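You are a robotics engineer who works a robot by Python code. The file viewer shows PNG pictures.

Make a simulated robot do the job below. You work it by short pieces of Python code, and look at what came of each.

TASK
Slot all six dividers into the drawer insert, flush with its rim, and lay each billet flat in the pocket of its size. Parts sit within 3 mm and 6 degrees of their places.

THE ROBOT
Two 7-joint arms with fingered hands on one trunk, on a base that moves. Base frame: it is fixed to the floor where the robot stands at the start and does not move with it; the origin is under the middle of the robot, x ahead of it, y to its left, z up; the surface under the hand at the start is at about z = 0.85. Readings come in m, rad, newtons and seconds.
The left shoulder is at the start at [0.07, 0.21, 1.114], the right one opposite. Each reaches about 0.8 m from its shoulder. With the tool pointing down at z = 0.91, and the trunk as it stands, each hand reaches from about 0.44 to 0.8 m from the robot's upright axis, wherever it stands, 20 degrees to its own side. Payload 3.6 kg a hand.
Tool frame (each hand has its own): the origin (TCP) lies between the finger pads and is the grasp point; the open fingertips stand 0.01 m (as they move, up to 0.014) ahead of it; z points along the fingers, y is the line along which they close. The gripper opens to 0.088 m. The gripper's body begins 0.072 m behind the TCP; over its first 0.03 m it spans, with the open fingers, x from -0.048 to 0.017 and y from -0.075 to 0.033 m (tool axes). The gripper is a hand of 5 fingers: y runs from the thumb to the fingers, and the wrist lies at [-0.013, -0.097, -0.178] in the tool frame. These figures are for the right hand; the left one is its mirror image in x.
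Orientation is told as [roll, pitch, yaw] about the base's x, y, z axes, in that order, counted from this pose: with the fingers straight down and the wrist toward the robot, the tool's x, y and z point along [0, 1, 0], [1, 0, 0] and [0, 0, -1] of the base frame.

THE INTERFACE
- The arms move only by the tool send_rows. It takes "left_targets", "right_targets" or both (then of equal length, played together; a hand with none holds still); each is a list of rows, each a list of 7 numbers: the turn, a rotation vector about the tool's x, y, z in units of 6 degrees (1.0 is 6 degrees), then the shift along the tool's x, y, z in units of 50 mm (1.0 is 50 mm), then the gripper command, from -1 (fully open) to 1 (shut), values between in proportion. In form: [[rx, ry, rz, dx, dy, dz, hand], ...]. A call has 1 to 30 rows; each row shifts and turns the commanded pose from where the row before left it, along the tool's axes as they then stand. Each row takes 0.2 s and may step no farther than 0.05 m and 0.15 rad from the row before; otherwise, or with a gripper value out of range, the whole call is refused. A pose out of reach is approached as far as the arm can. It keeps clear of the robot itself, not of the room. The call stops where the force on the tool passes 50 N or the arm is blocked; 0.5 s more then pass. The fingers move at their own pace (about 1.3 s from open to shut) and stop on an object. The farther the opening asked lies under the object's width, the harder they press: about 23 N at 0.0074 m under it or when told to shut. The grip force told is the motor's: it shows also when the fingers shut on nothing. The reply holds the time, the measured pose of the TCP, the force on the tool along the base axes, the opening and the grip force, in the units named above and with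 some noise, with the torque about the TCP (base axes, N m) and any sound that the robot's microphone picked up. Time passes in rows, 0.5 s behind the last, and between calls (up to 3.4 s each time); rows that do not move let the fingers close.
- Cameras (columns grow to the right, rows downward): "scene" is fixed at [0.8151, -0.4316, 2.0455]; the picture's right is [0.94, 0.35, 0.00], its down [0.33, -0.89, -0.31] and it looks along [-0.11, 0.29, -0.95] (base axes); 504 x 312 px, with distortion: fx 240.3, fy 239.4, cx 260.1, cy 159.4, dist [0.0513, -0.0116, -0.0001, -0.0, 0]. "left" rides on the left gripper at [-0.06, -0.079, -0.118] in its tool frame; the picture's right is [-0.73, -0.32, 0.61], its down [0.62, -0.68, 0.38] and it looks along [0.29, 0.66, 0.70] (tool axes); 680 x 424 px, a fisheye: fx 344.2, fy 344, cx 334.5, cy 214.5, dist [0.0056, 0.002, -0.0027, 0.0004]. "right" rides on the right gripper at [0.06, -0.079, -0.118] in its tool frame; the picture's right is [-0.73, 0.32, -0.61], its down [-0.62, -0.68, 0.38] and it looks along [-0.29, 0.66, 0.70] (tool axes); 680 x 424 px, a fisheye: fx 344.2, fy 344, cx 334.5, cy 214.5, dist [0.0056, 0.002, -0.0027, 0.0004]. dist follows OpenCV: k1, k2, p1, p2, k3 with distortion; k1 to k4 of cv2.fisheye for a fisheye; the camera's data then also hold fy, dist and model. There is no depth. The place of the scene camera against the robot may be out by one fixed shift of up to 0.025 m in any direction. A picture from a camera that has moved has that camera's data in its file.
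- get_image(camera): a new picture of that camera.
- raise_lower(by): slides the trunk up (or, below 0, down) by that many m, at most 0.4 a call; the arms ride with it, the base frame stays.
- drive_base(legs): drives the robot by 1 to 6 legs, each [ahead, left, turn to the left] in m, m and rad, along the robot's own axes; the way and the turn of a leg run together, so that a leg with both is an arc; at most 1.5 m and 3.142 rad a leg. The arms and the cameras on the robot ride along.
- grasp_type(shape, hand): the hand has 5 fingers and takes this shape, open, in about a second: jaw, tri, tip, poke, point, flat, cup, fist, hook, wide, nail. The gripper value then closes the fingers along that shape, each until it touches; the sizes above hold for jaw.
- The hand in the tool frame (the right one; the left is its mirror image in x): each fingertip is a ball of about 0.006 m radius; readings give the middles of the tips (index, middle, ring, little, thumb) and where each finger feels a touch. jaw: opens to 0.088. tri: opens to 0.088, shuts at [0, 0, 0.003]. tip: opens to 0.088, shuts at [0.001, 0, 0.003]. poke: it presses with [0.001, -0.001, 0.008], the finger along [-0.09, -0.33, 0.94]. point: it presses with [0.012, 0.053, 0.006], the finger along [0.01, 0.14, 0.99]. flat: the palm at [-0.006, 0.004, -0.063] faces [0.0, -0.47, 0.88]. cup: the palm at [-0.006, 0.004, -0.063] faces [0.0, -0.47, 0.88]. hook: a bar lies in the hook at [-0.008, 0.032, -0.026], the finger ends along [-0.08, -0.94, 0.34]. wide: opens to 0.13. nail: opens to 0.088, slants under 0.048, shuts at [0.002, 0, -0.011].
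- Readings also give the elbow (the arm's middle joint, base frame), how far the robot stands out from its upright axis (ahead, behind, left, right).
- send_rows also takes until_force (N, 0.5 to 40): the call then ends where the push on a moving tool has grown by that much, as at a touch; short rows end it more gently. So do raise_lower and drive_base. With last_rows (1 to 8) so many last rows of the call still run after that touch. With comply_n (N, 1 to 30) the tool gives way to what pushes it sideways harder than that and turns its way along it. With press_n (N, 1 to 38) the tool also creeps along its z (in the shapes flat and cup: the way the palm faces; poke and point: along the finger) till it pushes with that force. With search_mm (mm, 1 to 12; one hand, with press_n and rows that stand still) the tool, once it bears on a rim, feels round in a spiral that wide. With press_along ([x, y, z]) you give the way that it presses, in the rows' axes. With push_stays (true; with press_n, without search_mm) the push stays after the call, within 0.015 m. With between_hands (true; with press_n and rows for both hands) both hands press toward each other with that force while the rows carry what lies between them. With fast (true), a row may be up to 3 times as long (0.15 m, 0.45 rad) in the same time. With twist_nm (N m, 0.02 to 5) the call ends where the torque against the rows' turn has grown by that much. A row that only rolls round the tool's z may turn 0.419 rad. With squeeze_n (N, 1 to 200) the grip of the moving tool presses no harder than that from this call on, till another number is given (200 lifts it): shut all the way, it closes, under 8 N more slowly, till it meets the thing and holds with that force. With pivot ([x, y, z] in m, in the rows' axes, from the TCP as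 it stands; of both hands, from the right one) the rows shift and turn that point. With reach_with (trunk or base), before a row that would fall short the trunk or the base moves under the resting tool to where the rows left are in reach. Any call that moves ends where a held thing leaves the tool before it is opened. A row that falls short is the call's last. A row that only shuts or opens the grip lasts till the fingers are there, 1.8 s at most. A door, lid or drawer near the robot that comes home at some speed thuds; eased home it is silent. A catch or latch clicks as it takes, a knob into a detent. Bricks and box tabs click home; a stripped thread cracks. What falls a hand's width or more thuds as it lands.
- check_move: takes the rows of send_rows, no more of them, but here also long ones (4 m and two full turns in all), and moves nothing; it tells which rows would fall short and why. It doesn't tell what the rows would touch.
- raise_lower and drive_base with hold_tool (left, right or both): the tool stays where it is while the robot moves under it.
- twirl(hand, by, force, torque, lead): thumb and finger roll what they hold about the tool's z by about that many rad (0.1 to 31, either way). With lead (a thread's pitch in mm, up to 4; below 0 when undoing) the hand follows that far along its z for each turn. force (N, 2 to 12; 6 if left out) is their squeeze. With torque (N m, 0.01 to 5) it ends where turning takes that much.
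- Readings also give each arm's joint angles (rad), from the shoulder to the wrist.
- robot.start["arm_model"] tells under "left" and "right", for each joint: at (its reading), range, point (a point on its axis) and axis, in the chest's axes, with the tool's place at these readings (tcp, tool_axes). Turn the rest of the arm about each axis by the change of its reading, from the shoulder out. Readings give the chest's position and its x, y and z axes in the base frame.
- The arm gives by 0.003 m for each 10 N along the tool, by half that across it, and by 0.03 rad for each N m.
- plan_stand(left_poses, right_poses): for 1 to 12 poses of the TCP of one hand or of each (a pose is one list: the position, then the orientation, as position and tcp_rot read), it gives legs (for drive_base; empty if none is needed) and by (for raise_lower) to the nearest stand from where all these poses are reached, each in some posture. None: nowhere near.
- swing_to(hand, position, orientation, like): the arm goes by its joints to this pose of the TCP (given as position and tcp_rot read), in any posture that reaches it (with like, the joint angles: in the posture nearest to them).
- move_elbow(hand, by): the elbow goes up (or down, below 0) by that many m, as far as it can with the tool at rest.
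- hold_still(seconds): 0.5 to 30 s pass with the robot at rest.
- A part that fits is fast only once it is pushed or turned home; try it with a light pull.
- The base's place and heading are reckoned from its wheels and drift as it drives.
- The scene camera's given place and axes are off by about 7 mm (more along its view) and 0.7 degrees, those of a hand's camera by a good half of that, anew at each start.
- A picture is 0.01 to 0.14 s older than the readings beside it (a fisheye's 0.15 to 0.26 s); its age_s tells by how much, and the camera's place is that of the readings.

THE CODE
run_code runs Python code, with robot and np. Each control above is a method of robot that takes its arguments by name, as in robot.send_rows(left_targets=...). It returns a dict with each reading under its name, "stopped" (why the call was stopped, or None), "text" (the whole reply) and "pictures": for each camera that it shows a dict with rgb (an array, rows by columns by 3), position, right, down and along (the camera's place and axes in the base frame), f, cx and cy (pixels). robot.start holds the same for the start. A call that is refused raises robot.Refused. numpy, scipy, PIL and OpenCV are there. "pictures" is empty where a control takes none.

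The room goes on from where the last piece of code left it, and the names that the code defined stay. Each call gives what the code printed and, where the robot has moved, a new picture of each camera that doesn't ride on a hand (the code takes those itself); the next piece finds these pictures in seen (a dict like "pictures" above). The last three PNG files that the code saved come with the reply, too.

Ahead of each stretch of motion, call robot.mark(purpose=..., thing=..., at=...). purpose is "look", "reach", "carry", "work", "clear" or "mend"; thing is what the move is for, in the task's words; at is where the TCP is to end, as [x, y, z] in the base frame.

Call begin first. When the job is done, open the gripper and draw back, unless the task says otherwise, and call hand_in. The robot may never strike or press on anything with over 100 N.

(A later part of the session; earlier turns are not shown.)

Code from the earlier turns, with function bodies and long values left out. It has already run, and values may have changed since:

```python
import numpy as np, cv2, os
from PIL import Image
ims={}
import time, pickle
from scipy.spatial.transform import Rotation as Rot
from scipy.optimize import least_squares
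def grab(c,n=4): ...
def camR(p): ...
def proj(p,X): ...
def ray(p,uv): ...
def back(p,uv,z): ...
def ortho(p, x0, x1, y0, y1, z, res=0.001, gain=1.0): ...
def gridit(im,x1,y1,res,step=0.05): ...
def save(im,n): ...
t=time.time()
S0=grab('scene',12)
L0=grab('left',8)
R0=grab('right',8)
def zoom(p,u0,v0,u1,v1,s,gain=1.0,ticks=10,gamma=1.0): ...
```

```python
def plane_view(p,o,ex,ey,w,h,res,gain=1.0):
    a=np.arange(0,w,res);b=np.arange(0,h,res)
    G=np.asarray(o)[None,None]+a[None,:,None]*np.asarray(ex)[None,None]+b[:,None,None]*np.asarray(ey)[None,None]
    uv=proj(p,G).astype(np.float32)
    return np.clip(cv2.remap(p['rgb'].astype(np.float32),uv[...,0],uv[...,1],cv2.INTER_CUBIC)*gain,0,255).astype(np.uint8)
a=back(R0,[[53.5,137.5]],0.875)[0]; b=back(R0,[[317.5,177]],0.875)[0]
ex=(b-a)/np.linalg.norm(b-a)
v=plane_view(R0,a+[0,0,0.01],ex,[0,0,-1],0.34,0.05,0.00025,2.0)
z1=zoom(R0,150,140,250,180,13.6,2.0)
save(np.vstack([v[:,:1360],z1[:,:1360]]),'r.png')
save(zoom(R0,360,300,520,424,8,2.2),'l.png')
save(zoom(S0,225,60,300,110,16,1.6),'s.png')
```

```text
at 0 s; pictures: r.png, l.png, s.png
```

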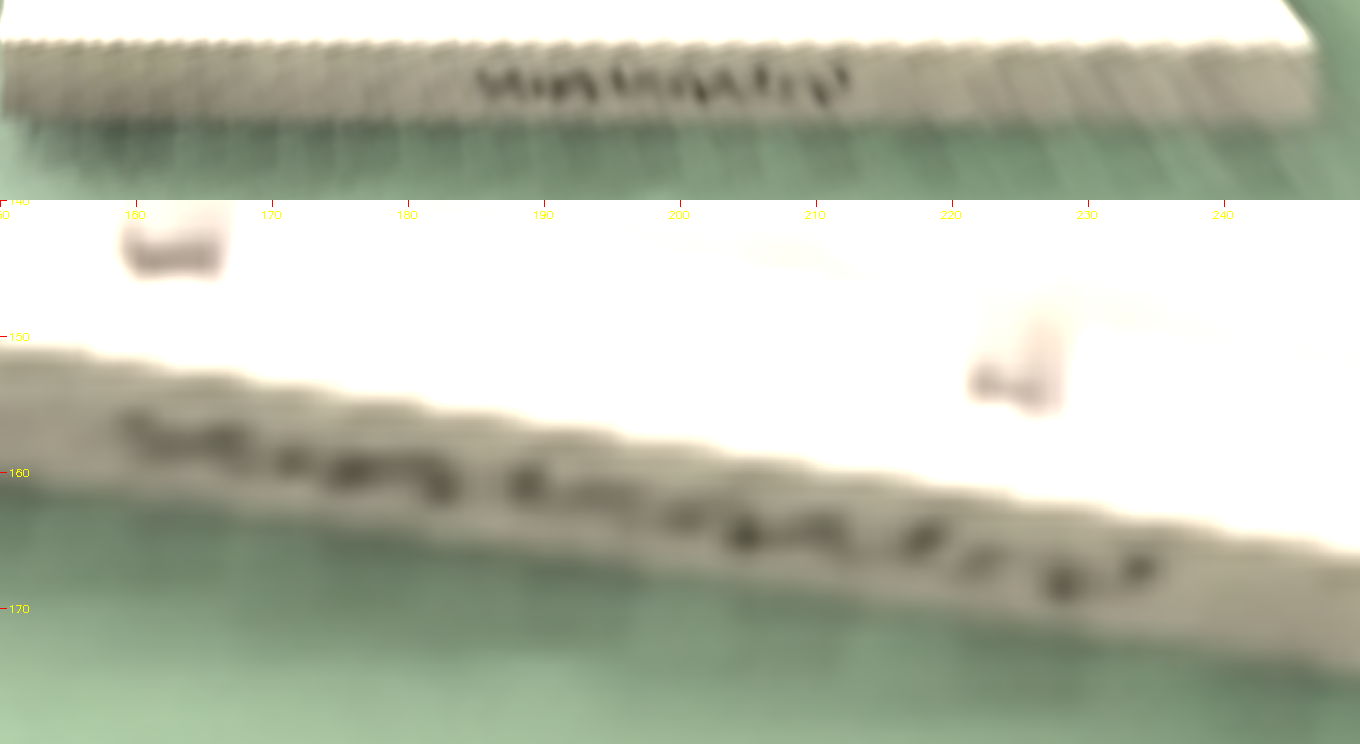

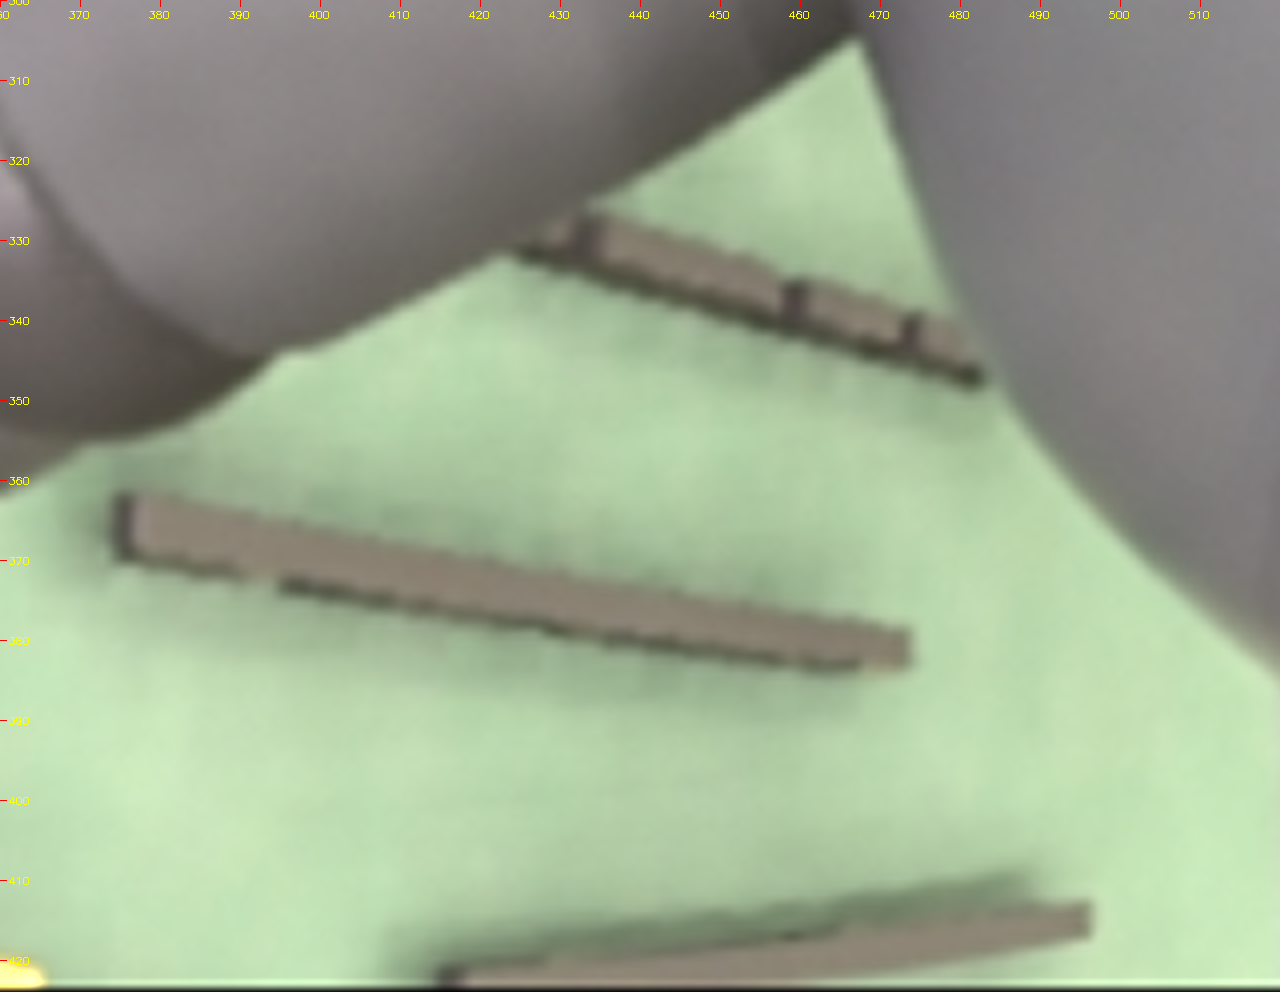

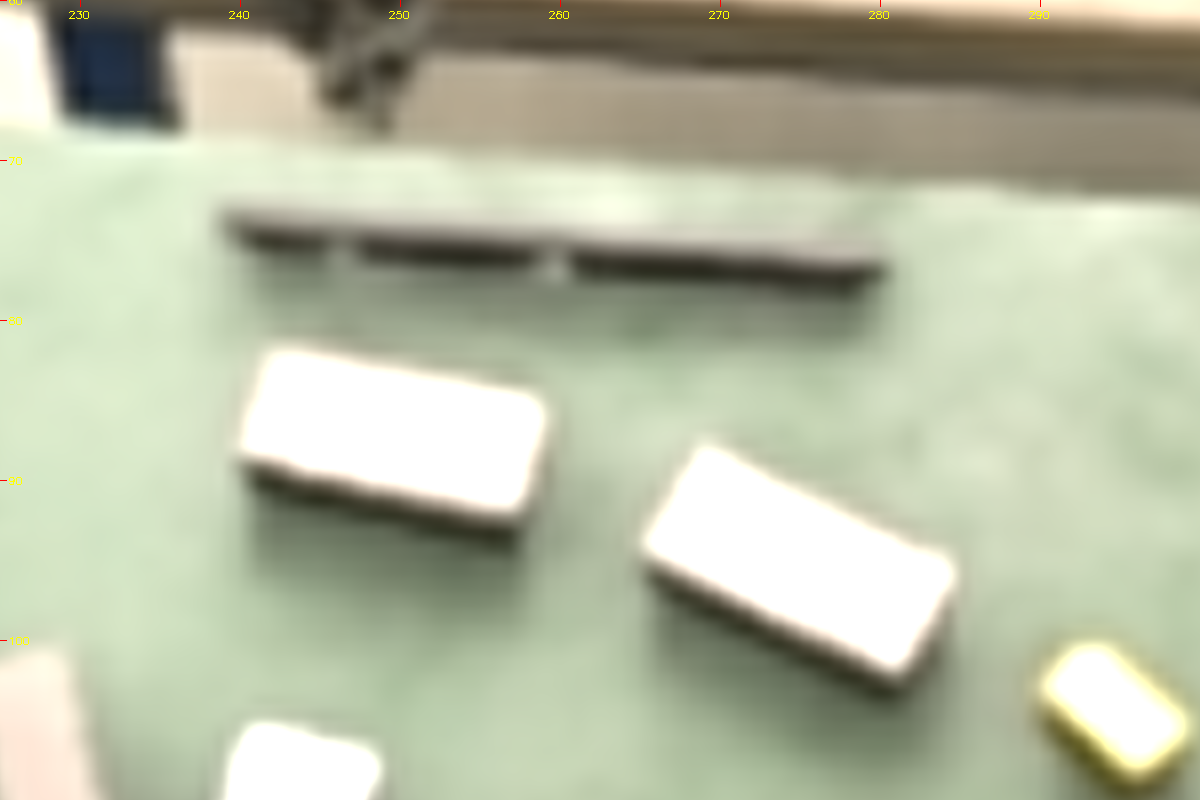

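```python
AM=robot.start['arm_model']
R00=np.array([[0,1,0],[1,0,0],[0,0,-1.]]).T
def Rtool(rpy): return Rot.from_euler('xyz',rpy).as_matrix()@R00
def rpy_of(R): return Rot.from_matrix(R@R00.T).as_euler('xyz')
def rodr(a,t):
    K=np.array([[0,-a[2],a[1]],[a[2],0,-a[0]],[-a[1],a[0],0]]); return np.eye(3)+np.sin(t)*K+(1-np.cos(t))*K@K
ARM={}
for h in ['left','right']:
    m=AM[h]; ax=np.array(m['axis']); ax/=np.linalg.norm(ax,axis=1)[:,None]
    U,S,Vt=np.linalg.svd(np.array(m['tool_axes']).T)
    ARM[h]=dict(at=np.array(m['at']),rng=np.array(m['range']),pt=np.array(m['point']),ax=ax,tcp=np.array(m['tcp']),R=U@Vt)
def fk(h,q,jac=False):
    m=ARM[h]; R=np.eye(3); t=np.zeros(3); P=[];A=[]
    for i in range(7):
        P.append(R@m['pt'][i]+t); A.append(R@m['ax'][i])
        Ri=rodr(m['ax'][i],q[i]-m['at'][i]); ti=m['pt'][i]-Ri@m['pt'][i]
        t=R@ti+t; R=R@Ri
    p=R@m['tcp']+t; Rt=R@m['R']
    if jac:
        P=np.array(P);A=np.array(A)
        return p,Rt,np.vstack([np.cross(A,p-P).T,A.T]),P
    return p,Rt
def ik(h,p,R,q0,it=60,marg=0.03):
    m=ARM[h]; q=np.array(q0,float); lo=m['rng'][:,0]+marg; hi=m['rng'][:,1]-marg; q=np.clip(q,lo,hi)
    for k in range(it):
        pp,RR,J,P=fk(h,q,True)
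        e=np.r_[p-pp,0.25*cv2.Rodrigues(R@RR.T)[0].ravel()]
        if np.linalg.norm(e)<3e-4: return q,True,P
        J=J.copy();J[3:]*=0.25
        free=np.ones(7,bool)
        for _ in range(3):
            Jf=J*free; dq=Jf.T@np.linalg.solve(Jf@Jf.T+1e-4*np.eye(6),e)
            bad=((q<=lo+1e-6)&(dq<0))|((q>=hi-1e-6)&(dq>0))
            if not bad.any(): break
            free&=~bad
        n=np.abs(dq).max()
        if n>0.4: dq*=0.4/n
        q=np.clip(q+dq,lo,hi)
    return q,False,P
print(np.linalg.norm(ARM['right']['pt'][3]-ARM['right']['pt'][1]),np.linalg.norm(ARM['right']['pt'][5]-ARM['right']['pt'][3]),np.linalg.norm(ARM['right']['pt'][6]-ARM['right']['pt'][5]))
# yaw range by continuation from yaw 0
def yawrange(h,p,q0=None):
    q,ok,P=ik(h,p,Rtool([0,0,0]),ARM[h]['at'] if q0 is None else q0,150)
    out=[]
    for s in (-1,1):
        qq=q.copy(); oks=[]
        for y in range(0,200,10):
            qq,ok,P=ik(h,p,Rtool([0,0,np.radians(s*y)]),qq,40)
            if ok: oks.append(s*y)
        out+=oks
    return sorted(set(out))
def rs(l):
    if not l: return '-'
    o=[];a=l[0];b=a
    for v in l[1:]:
        if v==b+10:b=v
        else:o.append((a,b));a=b=v
    o.append((a,b)); return ','.join('%d..%d'%x for x in o)
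t=time.time()
for dz in [-0.24,-0.14,-0.34]:
  print('tcp z rel chest',dz)
  for x in [0.3,0.4,0.5,0.6,0.7,0.78]:
    print(x,[ (y,rs(yawrange('right',np.array([x,y,dz])))) for y in [0.2,0,-0.2,-0.4]])
print(time.time()-t)
```

```text
0.30812262169467536 0.2926831392478904 0.05502117774093901
tcp z rel chest -0.24
0.3 [(0.2, '20..170'), (0, '-30..-10,70..190'), (-0.2, '80..190'), (-0.4, '-110..-100,0..190')]
0.4 [(0.2, '0..150'), (0, '-90..190'), (-0.2, '-80..-30,20..180'), (-0.4, '-140..110')]
0.5 [(0.2, '0..110'), (0, '-80..140'), (-0.2, '-90..140'), (-0.4, '-80..100')]
0.6 [(0.2, '20..60'), (0, '-60..110'), (-0.2, '-80..100'), (-0.4, '-90..70')]
0.7 [(0.2, '-'), (0, '-30..50'), (-0.2, '-70..50'), (-0.4, '-70..20')]
0.78 [(0.2, '-'), (0, '-'), (-0.2, '-'), (-0.4, '-')]
tcp z rel chest -0.14
0.3 [(0.2, '10..170'), (0, '-100..-10,80..190'), (-0.2, '90..170'), (-0.4, '-130..-100,10..130')]
0.4 [(0.2, '0..150'), (0, '-90..160'), (-0.2, '-90..-30,20..140'), (-0.4, '-110..70')]
0.5 [(0.2, '-10..120'), (0, '-70..130'), (-0.2, '-80..120'), (-0.4, '-50..80')]
0.6 [(0.2, '20..60'), (0, '-60..100'), (-0.2, '-70..90'), (-0.4, '-80..60')]
0.7 [(0.2, '-'), (0, '-30..50'), (-0.2, '-60..50'), (-0.4, '-70..20')]
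0.78 [(0.2, '-'), (0, '-'), (-0.2, '-'), (-0.4, '-')]
tcp z rel chest -0.34
0.3 [(0.2, '20..170'), (0, '-10..190'), (-0.2, '50..190'), (-0.4, '-90..-80,-50..140')]
0.4 [(0.2, '0..140'), (0, '-70..190'), (-0.2, '-60..190'), (-0.4, '-70..140')]
0.5 [(0.2, '0..100'), (0, '-80..150'), (-0.2, '-110..150'), (-0.4, '-120..100')]
0.6 [(0.2, '-'), (0, '-60..100'), (-0.2, '-90..100'), (-0.4, '-110..60')]
0.7 [(0.2, '-'), (0, '-10..30'), (-0.2, '-50..40'), (-0.4, '-50..0')]
0.78 [(0.2, '-'), (0, '-'), (-0.2, '-'), (-0.4, '-')]
44.60896944999695
at 0 s; pictures: none, as the robot has not moved
```

```python
from scipy.ndimage import map_coordinates, gaussian_filter
def Rz(t): c,s=np.cos(t),np.sin(t); return np.array([[c,-s,0],[s,c,0],[0,0,1.]])
def overlay(p,segs,u0,v0,u1,v1,s,gain=1.0,col=(255,0,0),pts=None,gamma=1.0):
    o=zoom(p,u0,v0,u1,v1,s,gain,ticks=20,gamma=gamma)
    for a,b in segs:
        X=np.linspace(a,b,12); uv=(proj(p,X)-[u0,v0])*s
        if np.abs(uv).max()<1e4: cv2.polylines(o,[np.round(uv*16).astype(np.int32)],False,col,1,cv2.LINE_AA,4)
    if pts is not None:
        for q in pts:
            cv2.circle(o,tuple(np.round((np.array(q)-[u0,v0])*s*16).astype(int)),16,(0,255,255),-1,cv2.LINE_AA,4)
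    return o
st=robot.start
outs=[]
for h,p,box in [('left',L0,(230,150,450,424)),('right',R0,(230,150,450,424))]:
    R=Rtool(st[h+'_tcp_rot']); t=np.array(st[h+'_position'])
    print(h,R.T@(p['position']-t),(R.T@camR(p)).T.round(4))
    o=zoom(p,*box,3.5,1.4,20)
    for f in st[h+'_fingertips']:
        X=t+R@np.array(f); uv=(proj(p,X)-box[:2])*3.5; r=0.006/np.linalg.norm(X-p['position'])*344*3.5
        cv2.circle(o,tuple(np.round(uv).astype(int)),int(r),(255,0,0),1,cv2.LINE_AA)
    outs.append(o)
save(np.hstack(outs),'s.png')
```

```text
left [-0.05933762 -0.08014142 -0.11782092] [[-0.7261 -0.3227  0.6071]
 [ 0.6236 -0.6809  0.384 ]
 [ 0.2895  0.6575  0.6956]]
right [ 0.05828645 -0.07845856 -0.11761681] [[-0.7274  0.3225 -0.6057]
 [-0.6219 -0.6829  0.3833]
 [-0.29    0.6555  0.6973]]
at 0 s; pictures: s.png
```

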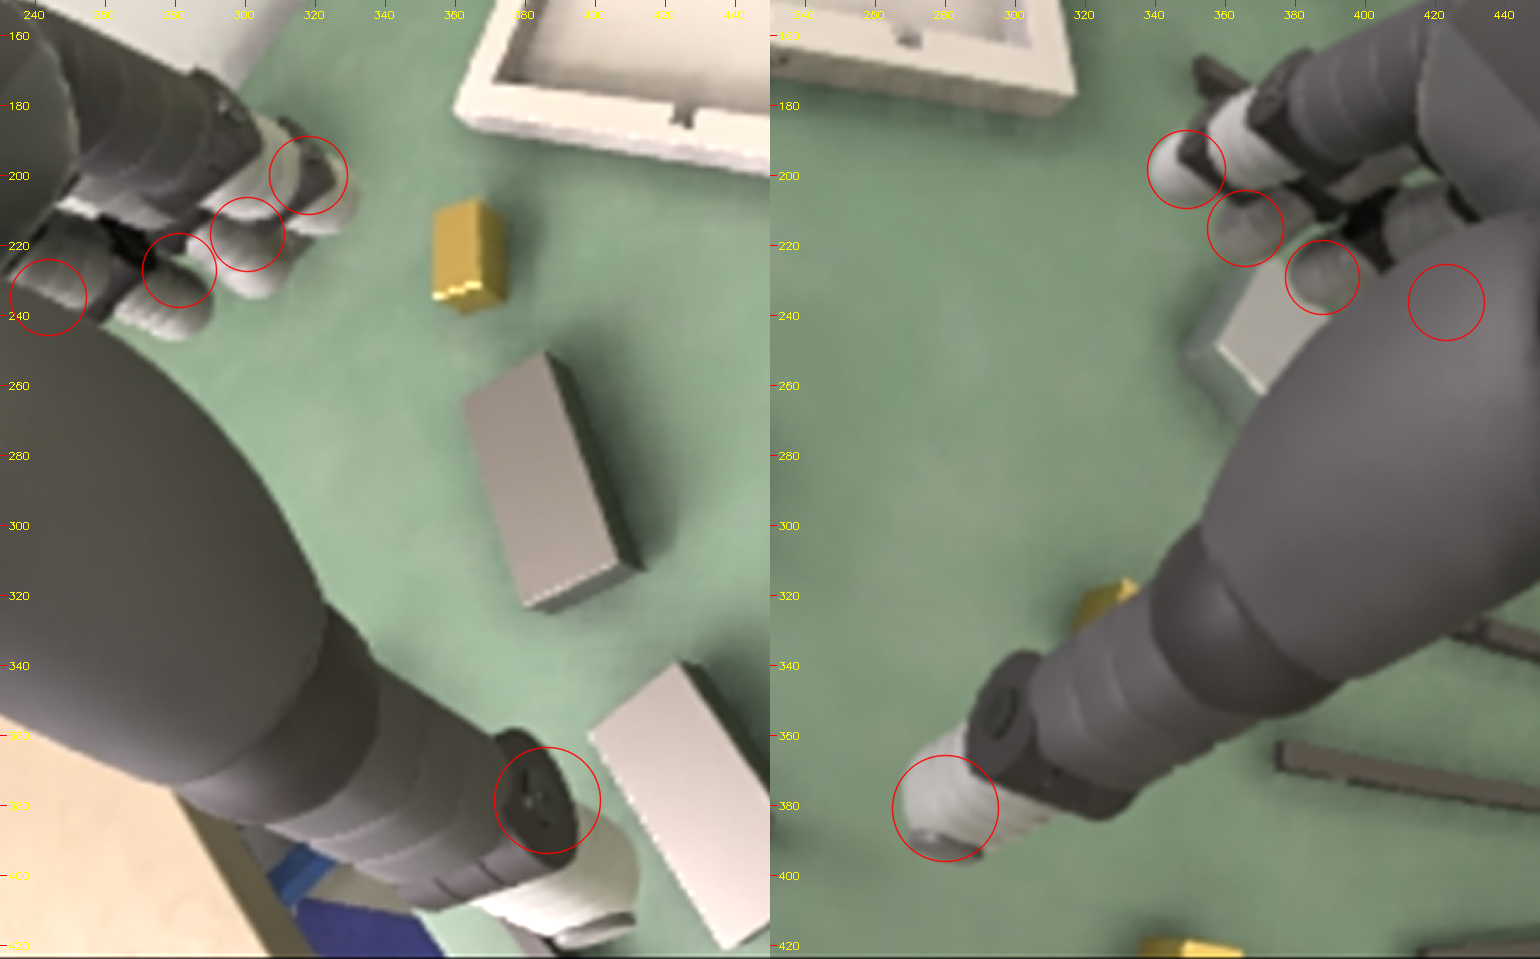

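```python
for i in range(3):
    r=robot.get_image(camera='right'); p=r['pictures']['right']; print(p['position'],p['right'],p['along'])
print(r['text'], r['taken'])
NOM={}
for h,p in [('left',L0),('right',R0)]:
    R=Rtool(st[h+'_tcp_rot']); 
    sg=1 if h=='right' else -1
    NOM[h]=(np.array([0.06*sg,-0.079,-0.118]),None)
Rl=Rtool(st['left_tcp_rot']).T@camR(L0); Rr=Rtool(st['right_tcp_rot']).T@camR(R0)
Mx=np.diag([-1,1,1.]); 
Rr2=Mx@Rl@np.diag([-1,1,1.]); U,S_,Vt=np.linalg.svd(Rr+Rr2); Rr=U@Vt; Rl=Mx@Rr@np.diag([-1,1,1.])
NOM['right']=(np.array([0.06,-0.079,-0.118]),Rr); NOM['left']=(np.array([-0.06,-0.079,-0.118]),Rl)
print(Rr.T.round(4))
def corr(p,d,e=None):
    q=dict(p); R=camR(p); R2=R@Rot.from_rotvec(d[3:]).as_matrix(); pos=p['position']+R@d[:3]
    if e is not None:
        R2=Rz(e[2])@R2; pos=Rz(e[2])@pos+[e[0],e[1],0]
    q['position']=pos; q['right'],q['down'],q['along']=R2.T
    return q
def toolcam(h,d):
    q=dict(R0); q['position']=NOM[h][0]; q['right'],q['down'],q['along']=NOM[h][1].T
    return corr(q,d)
tipsR=np.array([[0.005,0.049,0.002],[-0.009,0.05,0.003],[-0.023,0.05,0],[0,-0.05,0.001]])
tipobs={'right':np.array([[348.5,199],[367,215],[389,227.5],[281,381]]),'left':np.array([[322,206],[302,224],[280,236],[399,404]])}
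def traypts(T):
    x,y,th,La,Lb,w,zr,z0=T
    A=np.array([np.sin(th),-np.cos(th),0]);B=np.array([np.cos(th),np.sin(th),0]);o=np.array([x,y,0])
    f=lambda a,b,z:o+A*a+B*b+[0,0,z]
    return dict(onl=f(0,0,zr),onr=f(La,0,zr),ofr=f(La,Lb,zr),ofl=f(0,Lb,zr),inl=f(w,w,zr),inr=f(La-w,w,zr),ifr=f(La-w,Lb-w,zr),ifl=f(w,Lb-w,zr),bnl=f(0,0,z0),bnr=f(La,0,z0),bfl=f(0,Lb,z0))
oR=dict(onl=(53.4,137.2),onr=(317.6,176.8),ofr=(294.2,51.0),inl=(72.8,125.2),ifl=(112.6,4.2),ifr=(285.6,54.4),inr=(304.6,163.2),bnl=(54.6,148.2),bnr=(310.4,183.4))
oL=dict(onl=(505.3,203.3),onr=(536.5,31.8),ofr=(415.7,43.2),ofl=(359.5,181.7),inl=(495.7,189.3),inr=(526.2,39.2),ifr=(420.7,48.7),ifl=(370.7,173.3),bnl=(507.3,209.7),bfl=(365.3,187.2))
oS={k:(160+a/5-0.4,40+b/5-0.4) for k,(a,b) in dict(onl=(499,434),onr=(597,730),ofr=(842,658),ofl=(731,370)).items()}
def res(v):
    dl,dr,ds,T=v[:6],v[6:12],v[12:18],v[18:]
    P=traypts(T);r=[]
    for p,d,o,s in [(L0,dl,oL,.4),(R0,dr,oR,.4),(S0,ds,oS,.4)]:
        q=corr(p,d); r+=list(((proj(q,np.array([P[k] for k in o]))-np.array(list(o.values())))/s).ravel())
    for h,d in [('left',dl),('right',dr)]:
        r+=list(((proj(toolcam(h,d),tipsR*[1 if h=='right' else -1,1,1])-tipobs[h])/1.5).ravel())
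    r+=list(dl/([.004]*3+[.006]*3))+list(dr/([.004]*3+[.006]*3))+list(ds/([.015]*3+[.012]*3))+[(T[7]-0.85)/0.005]
    return np.array(r)
v0=np.r_[np.zeros(18),0.59,0.095,np.radians(38),0.335,0.258,0.02,0.872,0.85]
sol=least_squares(res,v0,x_scale=0.001); v=sol.x
np.set_printoptions(suppress=True,linewidth=160,precision=4)
print(v[:6],v[6:12],v[12:18],v[18:],np.degrees(v[20]),sol.fun.round(1),sep='\n')
print(np.sqrt(np.diag(np.linalg.inv(sol.jac.T@sol.jac))))
v_init=v.copy()
```

```text
[ 0.4726 -0.0822  1.192 ] [ 0.3218 -0.7265  0.6072] [ 0.6552 -0.292  -0.6967]
[ 0.4726 -0.0822  1.192 ] [ 0.3218 -0.7265  0.6072] [ 0.6552 -0.292  -0.6967]
[ 0.4726 -0.0822  1.192 ] [ 0.3218 -0.7265  0.6072] [ 0.6552 -0.292  -0.6967]
taken 
[[-0.7268  0.3226 -0.6064]
 [-0.6228 -0.6819  0.3836]
 [-0.2897  0.6565  0.6965]]
[-0.0031 -0.0026  0.0128  0.0013  0.0041 -0.0006]
[0.0007 0.0012 0.0017 0.0002 0.0011 0.0057]
[-0.0014 -0.0016  0.0022 -0.005  -0.0033 -0.0059]
[0.6088 0.0952 0.6513 0.3387 0.2617 0.0185 0.8652 0.8453]
37.31730218031642
[-0.8  0.6 -0.2  0.6  0.   0.7 -0.8  0.3  0.   0.1 -0.6 -0.5  0.2 -0.9  0.9  0.4  1.2 -0.5  0.  -0.9  0.2  0.6  0.6  0.2 -1.1 -0.4  0.2 -0.4  0.7  0.7  1.3
 -0.4  0.6  0.3 -1.1 -0.5 -1.3 -0.3  0.3 -0.3 -0.3 -0.1  0.8 -0.2 -0.8  0.5  0.1  0.1  0.8 -0.8  0.5  0.8 -1.3 -0.2  0.2 -0.  -0.3 -0.1 -0.8  0.5  0.6 -0.1
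 -0.8 -0.6  3.2  0.2  0.7 -0.1  0.2  0.3  0.4  0.   0.2  0.9 -0.1 -0.1  0.1 -0.4 -0.3 -0.5 -0.9]
[0.0005 0.0007 0.001  0.0027 0.0025 0.0023 0.0006 0.0007 0.0011 0.0027 0.0028 0.0024 0.01   0.0102 0.0077 0.0078 0.008  0.0054 0.0014 0.0008 0.0029 0.0019
 0.0015 0.0003 0.0023 0.0024]
at 0 s; pictures: none, as the robot has not moved
```

```python
lib=r'''
import numpy as np, cv2
from scipy.ndimage import map_coordinates
from scipy.spatial import cKDTree
_C=np.array([[-1,-1],[1,-1],[1,1],[-1,1]])*0.5
def box_edges(c,R,dims):
    # c: centre of the bottom face
    b=np.c_[_C*dims[:2],np.zeros(4)]; t=b+[0,0,dims[2]]
    b=b@R.T+c; t=t@R.T+c
    E=[(t[i],t[(i+1)%4]) for i in range(4)]+[(b[i],b[(i+1)%4]) for i in range(4)]+[(b[i],t[i]) for i in range(4)]
    return np.array(E)
def hit(o,X,boxes,eps=0.0004):
    # is the segment from o to X blocked
    out=np.zeros(len(X),bool)
    for c,R,d in boxes:
        oo=(o-c)@R; D=(X-o)@R; D=np.where(np.abs(D)<1e-12,1e-12,D)
        lo=np.array([-d[0]/2+eps,-d[1]/2+eps,eps]); hi=np.array([d[0]/2-eps,d[1]/2-eps,d[2]-eps])
        t1=(lo-oo)/D;t2=(hi-oo)/D
        tn=np.minimum(t1,t2).max(1);tf=np.maximum(t1,t2).min(1)
        out|=(tn<tf)&(tn<1)&(tf>0)
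    return out
'''
exec(lib)
P={}
P['cam_left']=v[:6].copy();P['cam_right']=v[6:12].copy();P['cam_scene']=v[12:18].copy()
P['z0']=np.array([v[25]])
P['tray']=v[18:21].copy()
P['traydim']=np.array([v[21],v[22],v[23],0.020,0.004]) # La,Lb,wall,rim h,floor h
P['slota']=np.array([0.079,0.1295,0.204,0.266]); P['slotb']=np.array([0.056,0.1325]); P['slot']=np.array([0.011,0.009])
P['bh']=np.array([0.03]); P['dv']=np.array([0.010,0.016,0.318,0.241]) # thick,height,long,short
def trayframe(P):
    x,y,th=P['tray']; R=Rz(th-np.pi/2)  # columns: a, b, z
    return np.array([x,y,P['z0'][0]]),R
def tray_geom(P):
    o,R=trayframe(P); La,Lb,w,h,fl=P['traydim']; sw,sd=P['slot']; E=[]
    def seg(a,b): E.append((a,b))
    out=[(0,0),(La,0),(La,Lb),(0,Lb)]; inn=[(w,w),(La-w,w),(La-w,Lb-w),(w,Lb-w)]
    for i in range(4):
        j=(i+1)%4
        seg((*out[i],h),(*out[j],h)); seg((*out[i],0),(*out[j],0)); seg((*out[i],0),(*out[i],h))
        seg((*inn[i],fl),(*inn[j],fl))
    for b,s in [(w,-1),(Lb-w,1)]:
        a0=w
        for a in P['slota']:
            seg((a0,b,h),(a-sw/2,b,h)); a0=a+sw/2
            seg((a-sw/2,b,h),(a-sw/2,b+s*sd,h)); seg((a+sw/2,b,h),(a+sw/2,b+s*sd,h)); seg((a-sw/2,b+s*sd,h),(a+sw/2,b+s*sd,h))
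        seg((a0,b,h),(La-w,b,h))
    for a,s in [(w,-1),(La-w,1)]:
        b0=w
        for b in P['slotb']:
            seg((a,b0,h),(a,b-sw/2,h)); b0=b+sw/2
            seg((a,b-sw/2,h),(a+s*sd,b-sw/2,h)); seg((a,b+sw/2,h),(a+s*sd,b+sw/2,h)); seg((a+s*sd,b-sw/2,h),(a+s*sd,b+sw/2,h))
        seg((a,b0,h),(a,Lb-w,h))
    E=np.array(E)@R.T+o
    B=[(o+R@[La/2,w/2,0],R,(La,w,h)),(o+R@[La/2,Lb-w/2,0],R,(La,w,h)),(o+R@[w/2,Lb/2,0],R,(w,Lb,h)),(o+R@[La-w/2,Lb/2,0],R,(w,Lb,h)),(o+R@[La/2,Lb/2,0],R,(La,Lb,fl))]
    return E,B
def billet_geom(P,n):
    x,y,th,L,W=P[n]; c=np.array([x,y,P['z0'][0]]);R=Rz(th);d=np.array([L,W,P['bh'][0]])
    return box_edges(c,R,d),[(c,R,d)]
def div_geom(P,n):
    x,y,th=P[n]; t,h,LL,LS=P['dv']; c=np.array([x,y,P['z0'][0]]);R=Rz(th);d=np.array([LL if n[0]=='L' else LS,t,h])
    E=box_edges(c,R,d)[[0,1,2,3,4,6]]
    return E,[(c,R,d)]
GEOM={'tray':lambda P:tray_geom(P)}
init=dict(St1=(297,720,4,100,48),St2=(297,570,-8,100,46),St3=(215,312,5,100,62),St4=(467,780,-56,100,32),St5=(817,145,-60,100,44),
Al1=(450,699,-85,63,50),Al2=(682,607,-70,63,46),Al3=(902,419,-8,62,62),Al4=(1078,370,10,62,48),Al5=(937,193,8,62,35),
Br1=(313,450,-27,46,27),Br2=(539,646,-10,36,27),Br3=(735,765,68,46,27),Br4=(889,561,-86,47,27),Br5=(953,680,12,62,27))
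Sc=corr(S0,P['cam_scene'])
def so(c,r,z): return back(Sc,proj(S0,np.array([[1.2-r/1000,0.6-c/1000,0.88]])),z)[0]
for n,(c,r,a,L,W) in init.items():
    X=so(c,r,P['z0'][0]+0.03); P[n]=np.array([X[0],X[1],np.radians(a),L/1000,W/1000]); GEOM[n]=(lambda P,n=n:billet_geom(P,n))
dinit=dict(L1=((822,310),(1125,233)),L2=((935,497),(1238,415)),SA=((237,810),(175,582)),SB=((560,719),(798,674)),SC=((965,567),(1192,505)),SD=((1068,617),(1294,542)))
for n,(a,b) in dinit.items():
    A=so(*a,P['z0'][0]+0.016);B=so(*b,P['z0'][0]+0.016); print(n,np.linalg.norm(A-B))
    P[n]=np.array([*((A+B)/2)[:2],np.arctan2(*(B-A)[[1,0]])]); GEOM[n]=(lambda P,n=n:div_geom(P,n))
def vis_segs(q,names,P,N=12):
    EB=[GEOM[n](P) for n in names]; boxes=sum([b for e,b in EB],[]); segs=[]
    for E,_ in EB:
        for a,b in E:
            X=np.linspace(a,b,N+1); m=~hit(q['position'],(X[1:]+X[:-1])/2,boxes)
            segs+=[(X[i],X[i+1]) for i in range(N) if m[i]]
    return segs
def ov(q,names,box=None,s=2.2,gain=1.2,P_=None,gamma=1.0):
    H,W=q['rgb'].shape[:2]
    return overlay(q,vis_segs(q,names,P_ or P),*(box or (0,0,W,H)),s,gain,gamma=gamma)
names=list(GEOM)
save(ov(corr(L0,P['cam_left']),names,(330,0,680,424),3.2),'l.png');save(ov(corr(R0,P['cam_right']),names,(0,0,520,424),3,1.4),'r.png');save(ov(Sc,names,(190,60,350,300),6),'s.png')
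```

```text
L1 0.31713001911489586
L2 0.318636125717515
SA 0.23887408340384086
SB 0.24493711980446137
SC 0.23881860560513107
SD 0.24184729471322314
at 0 s; pictures: l.png, r.png, s.png
```

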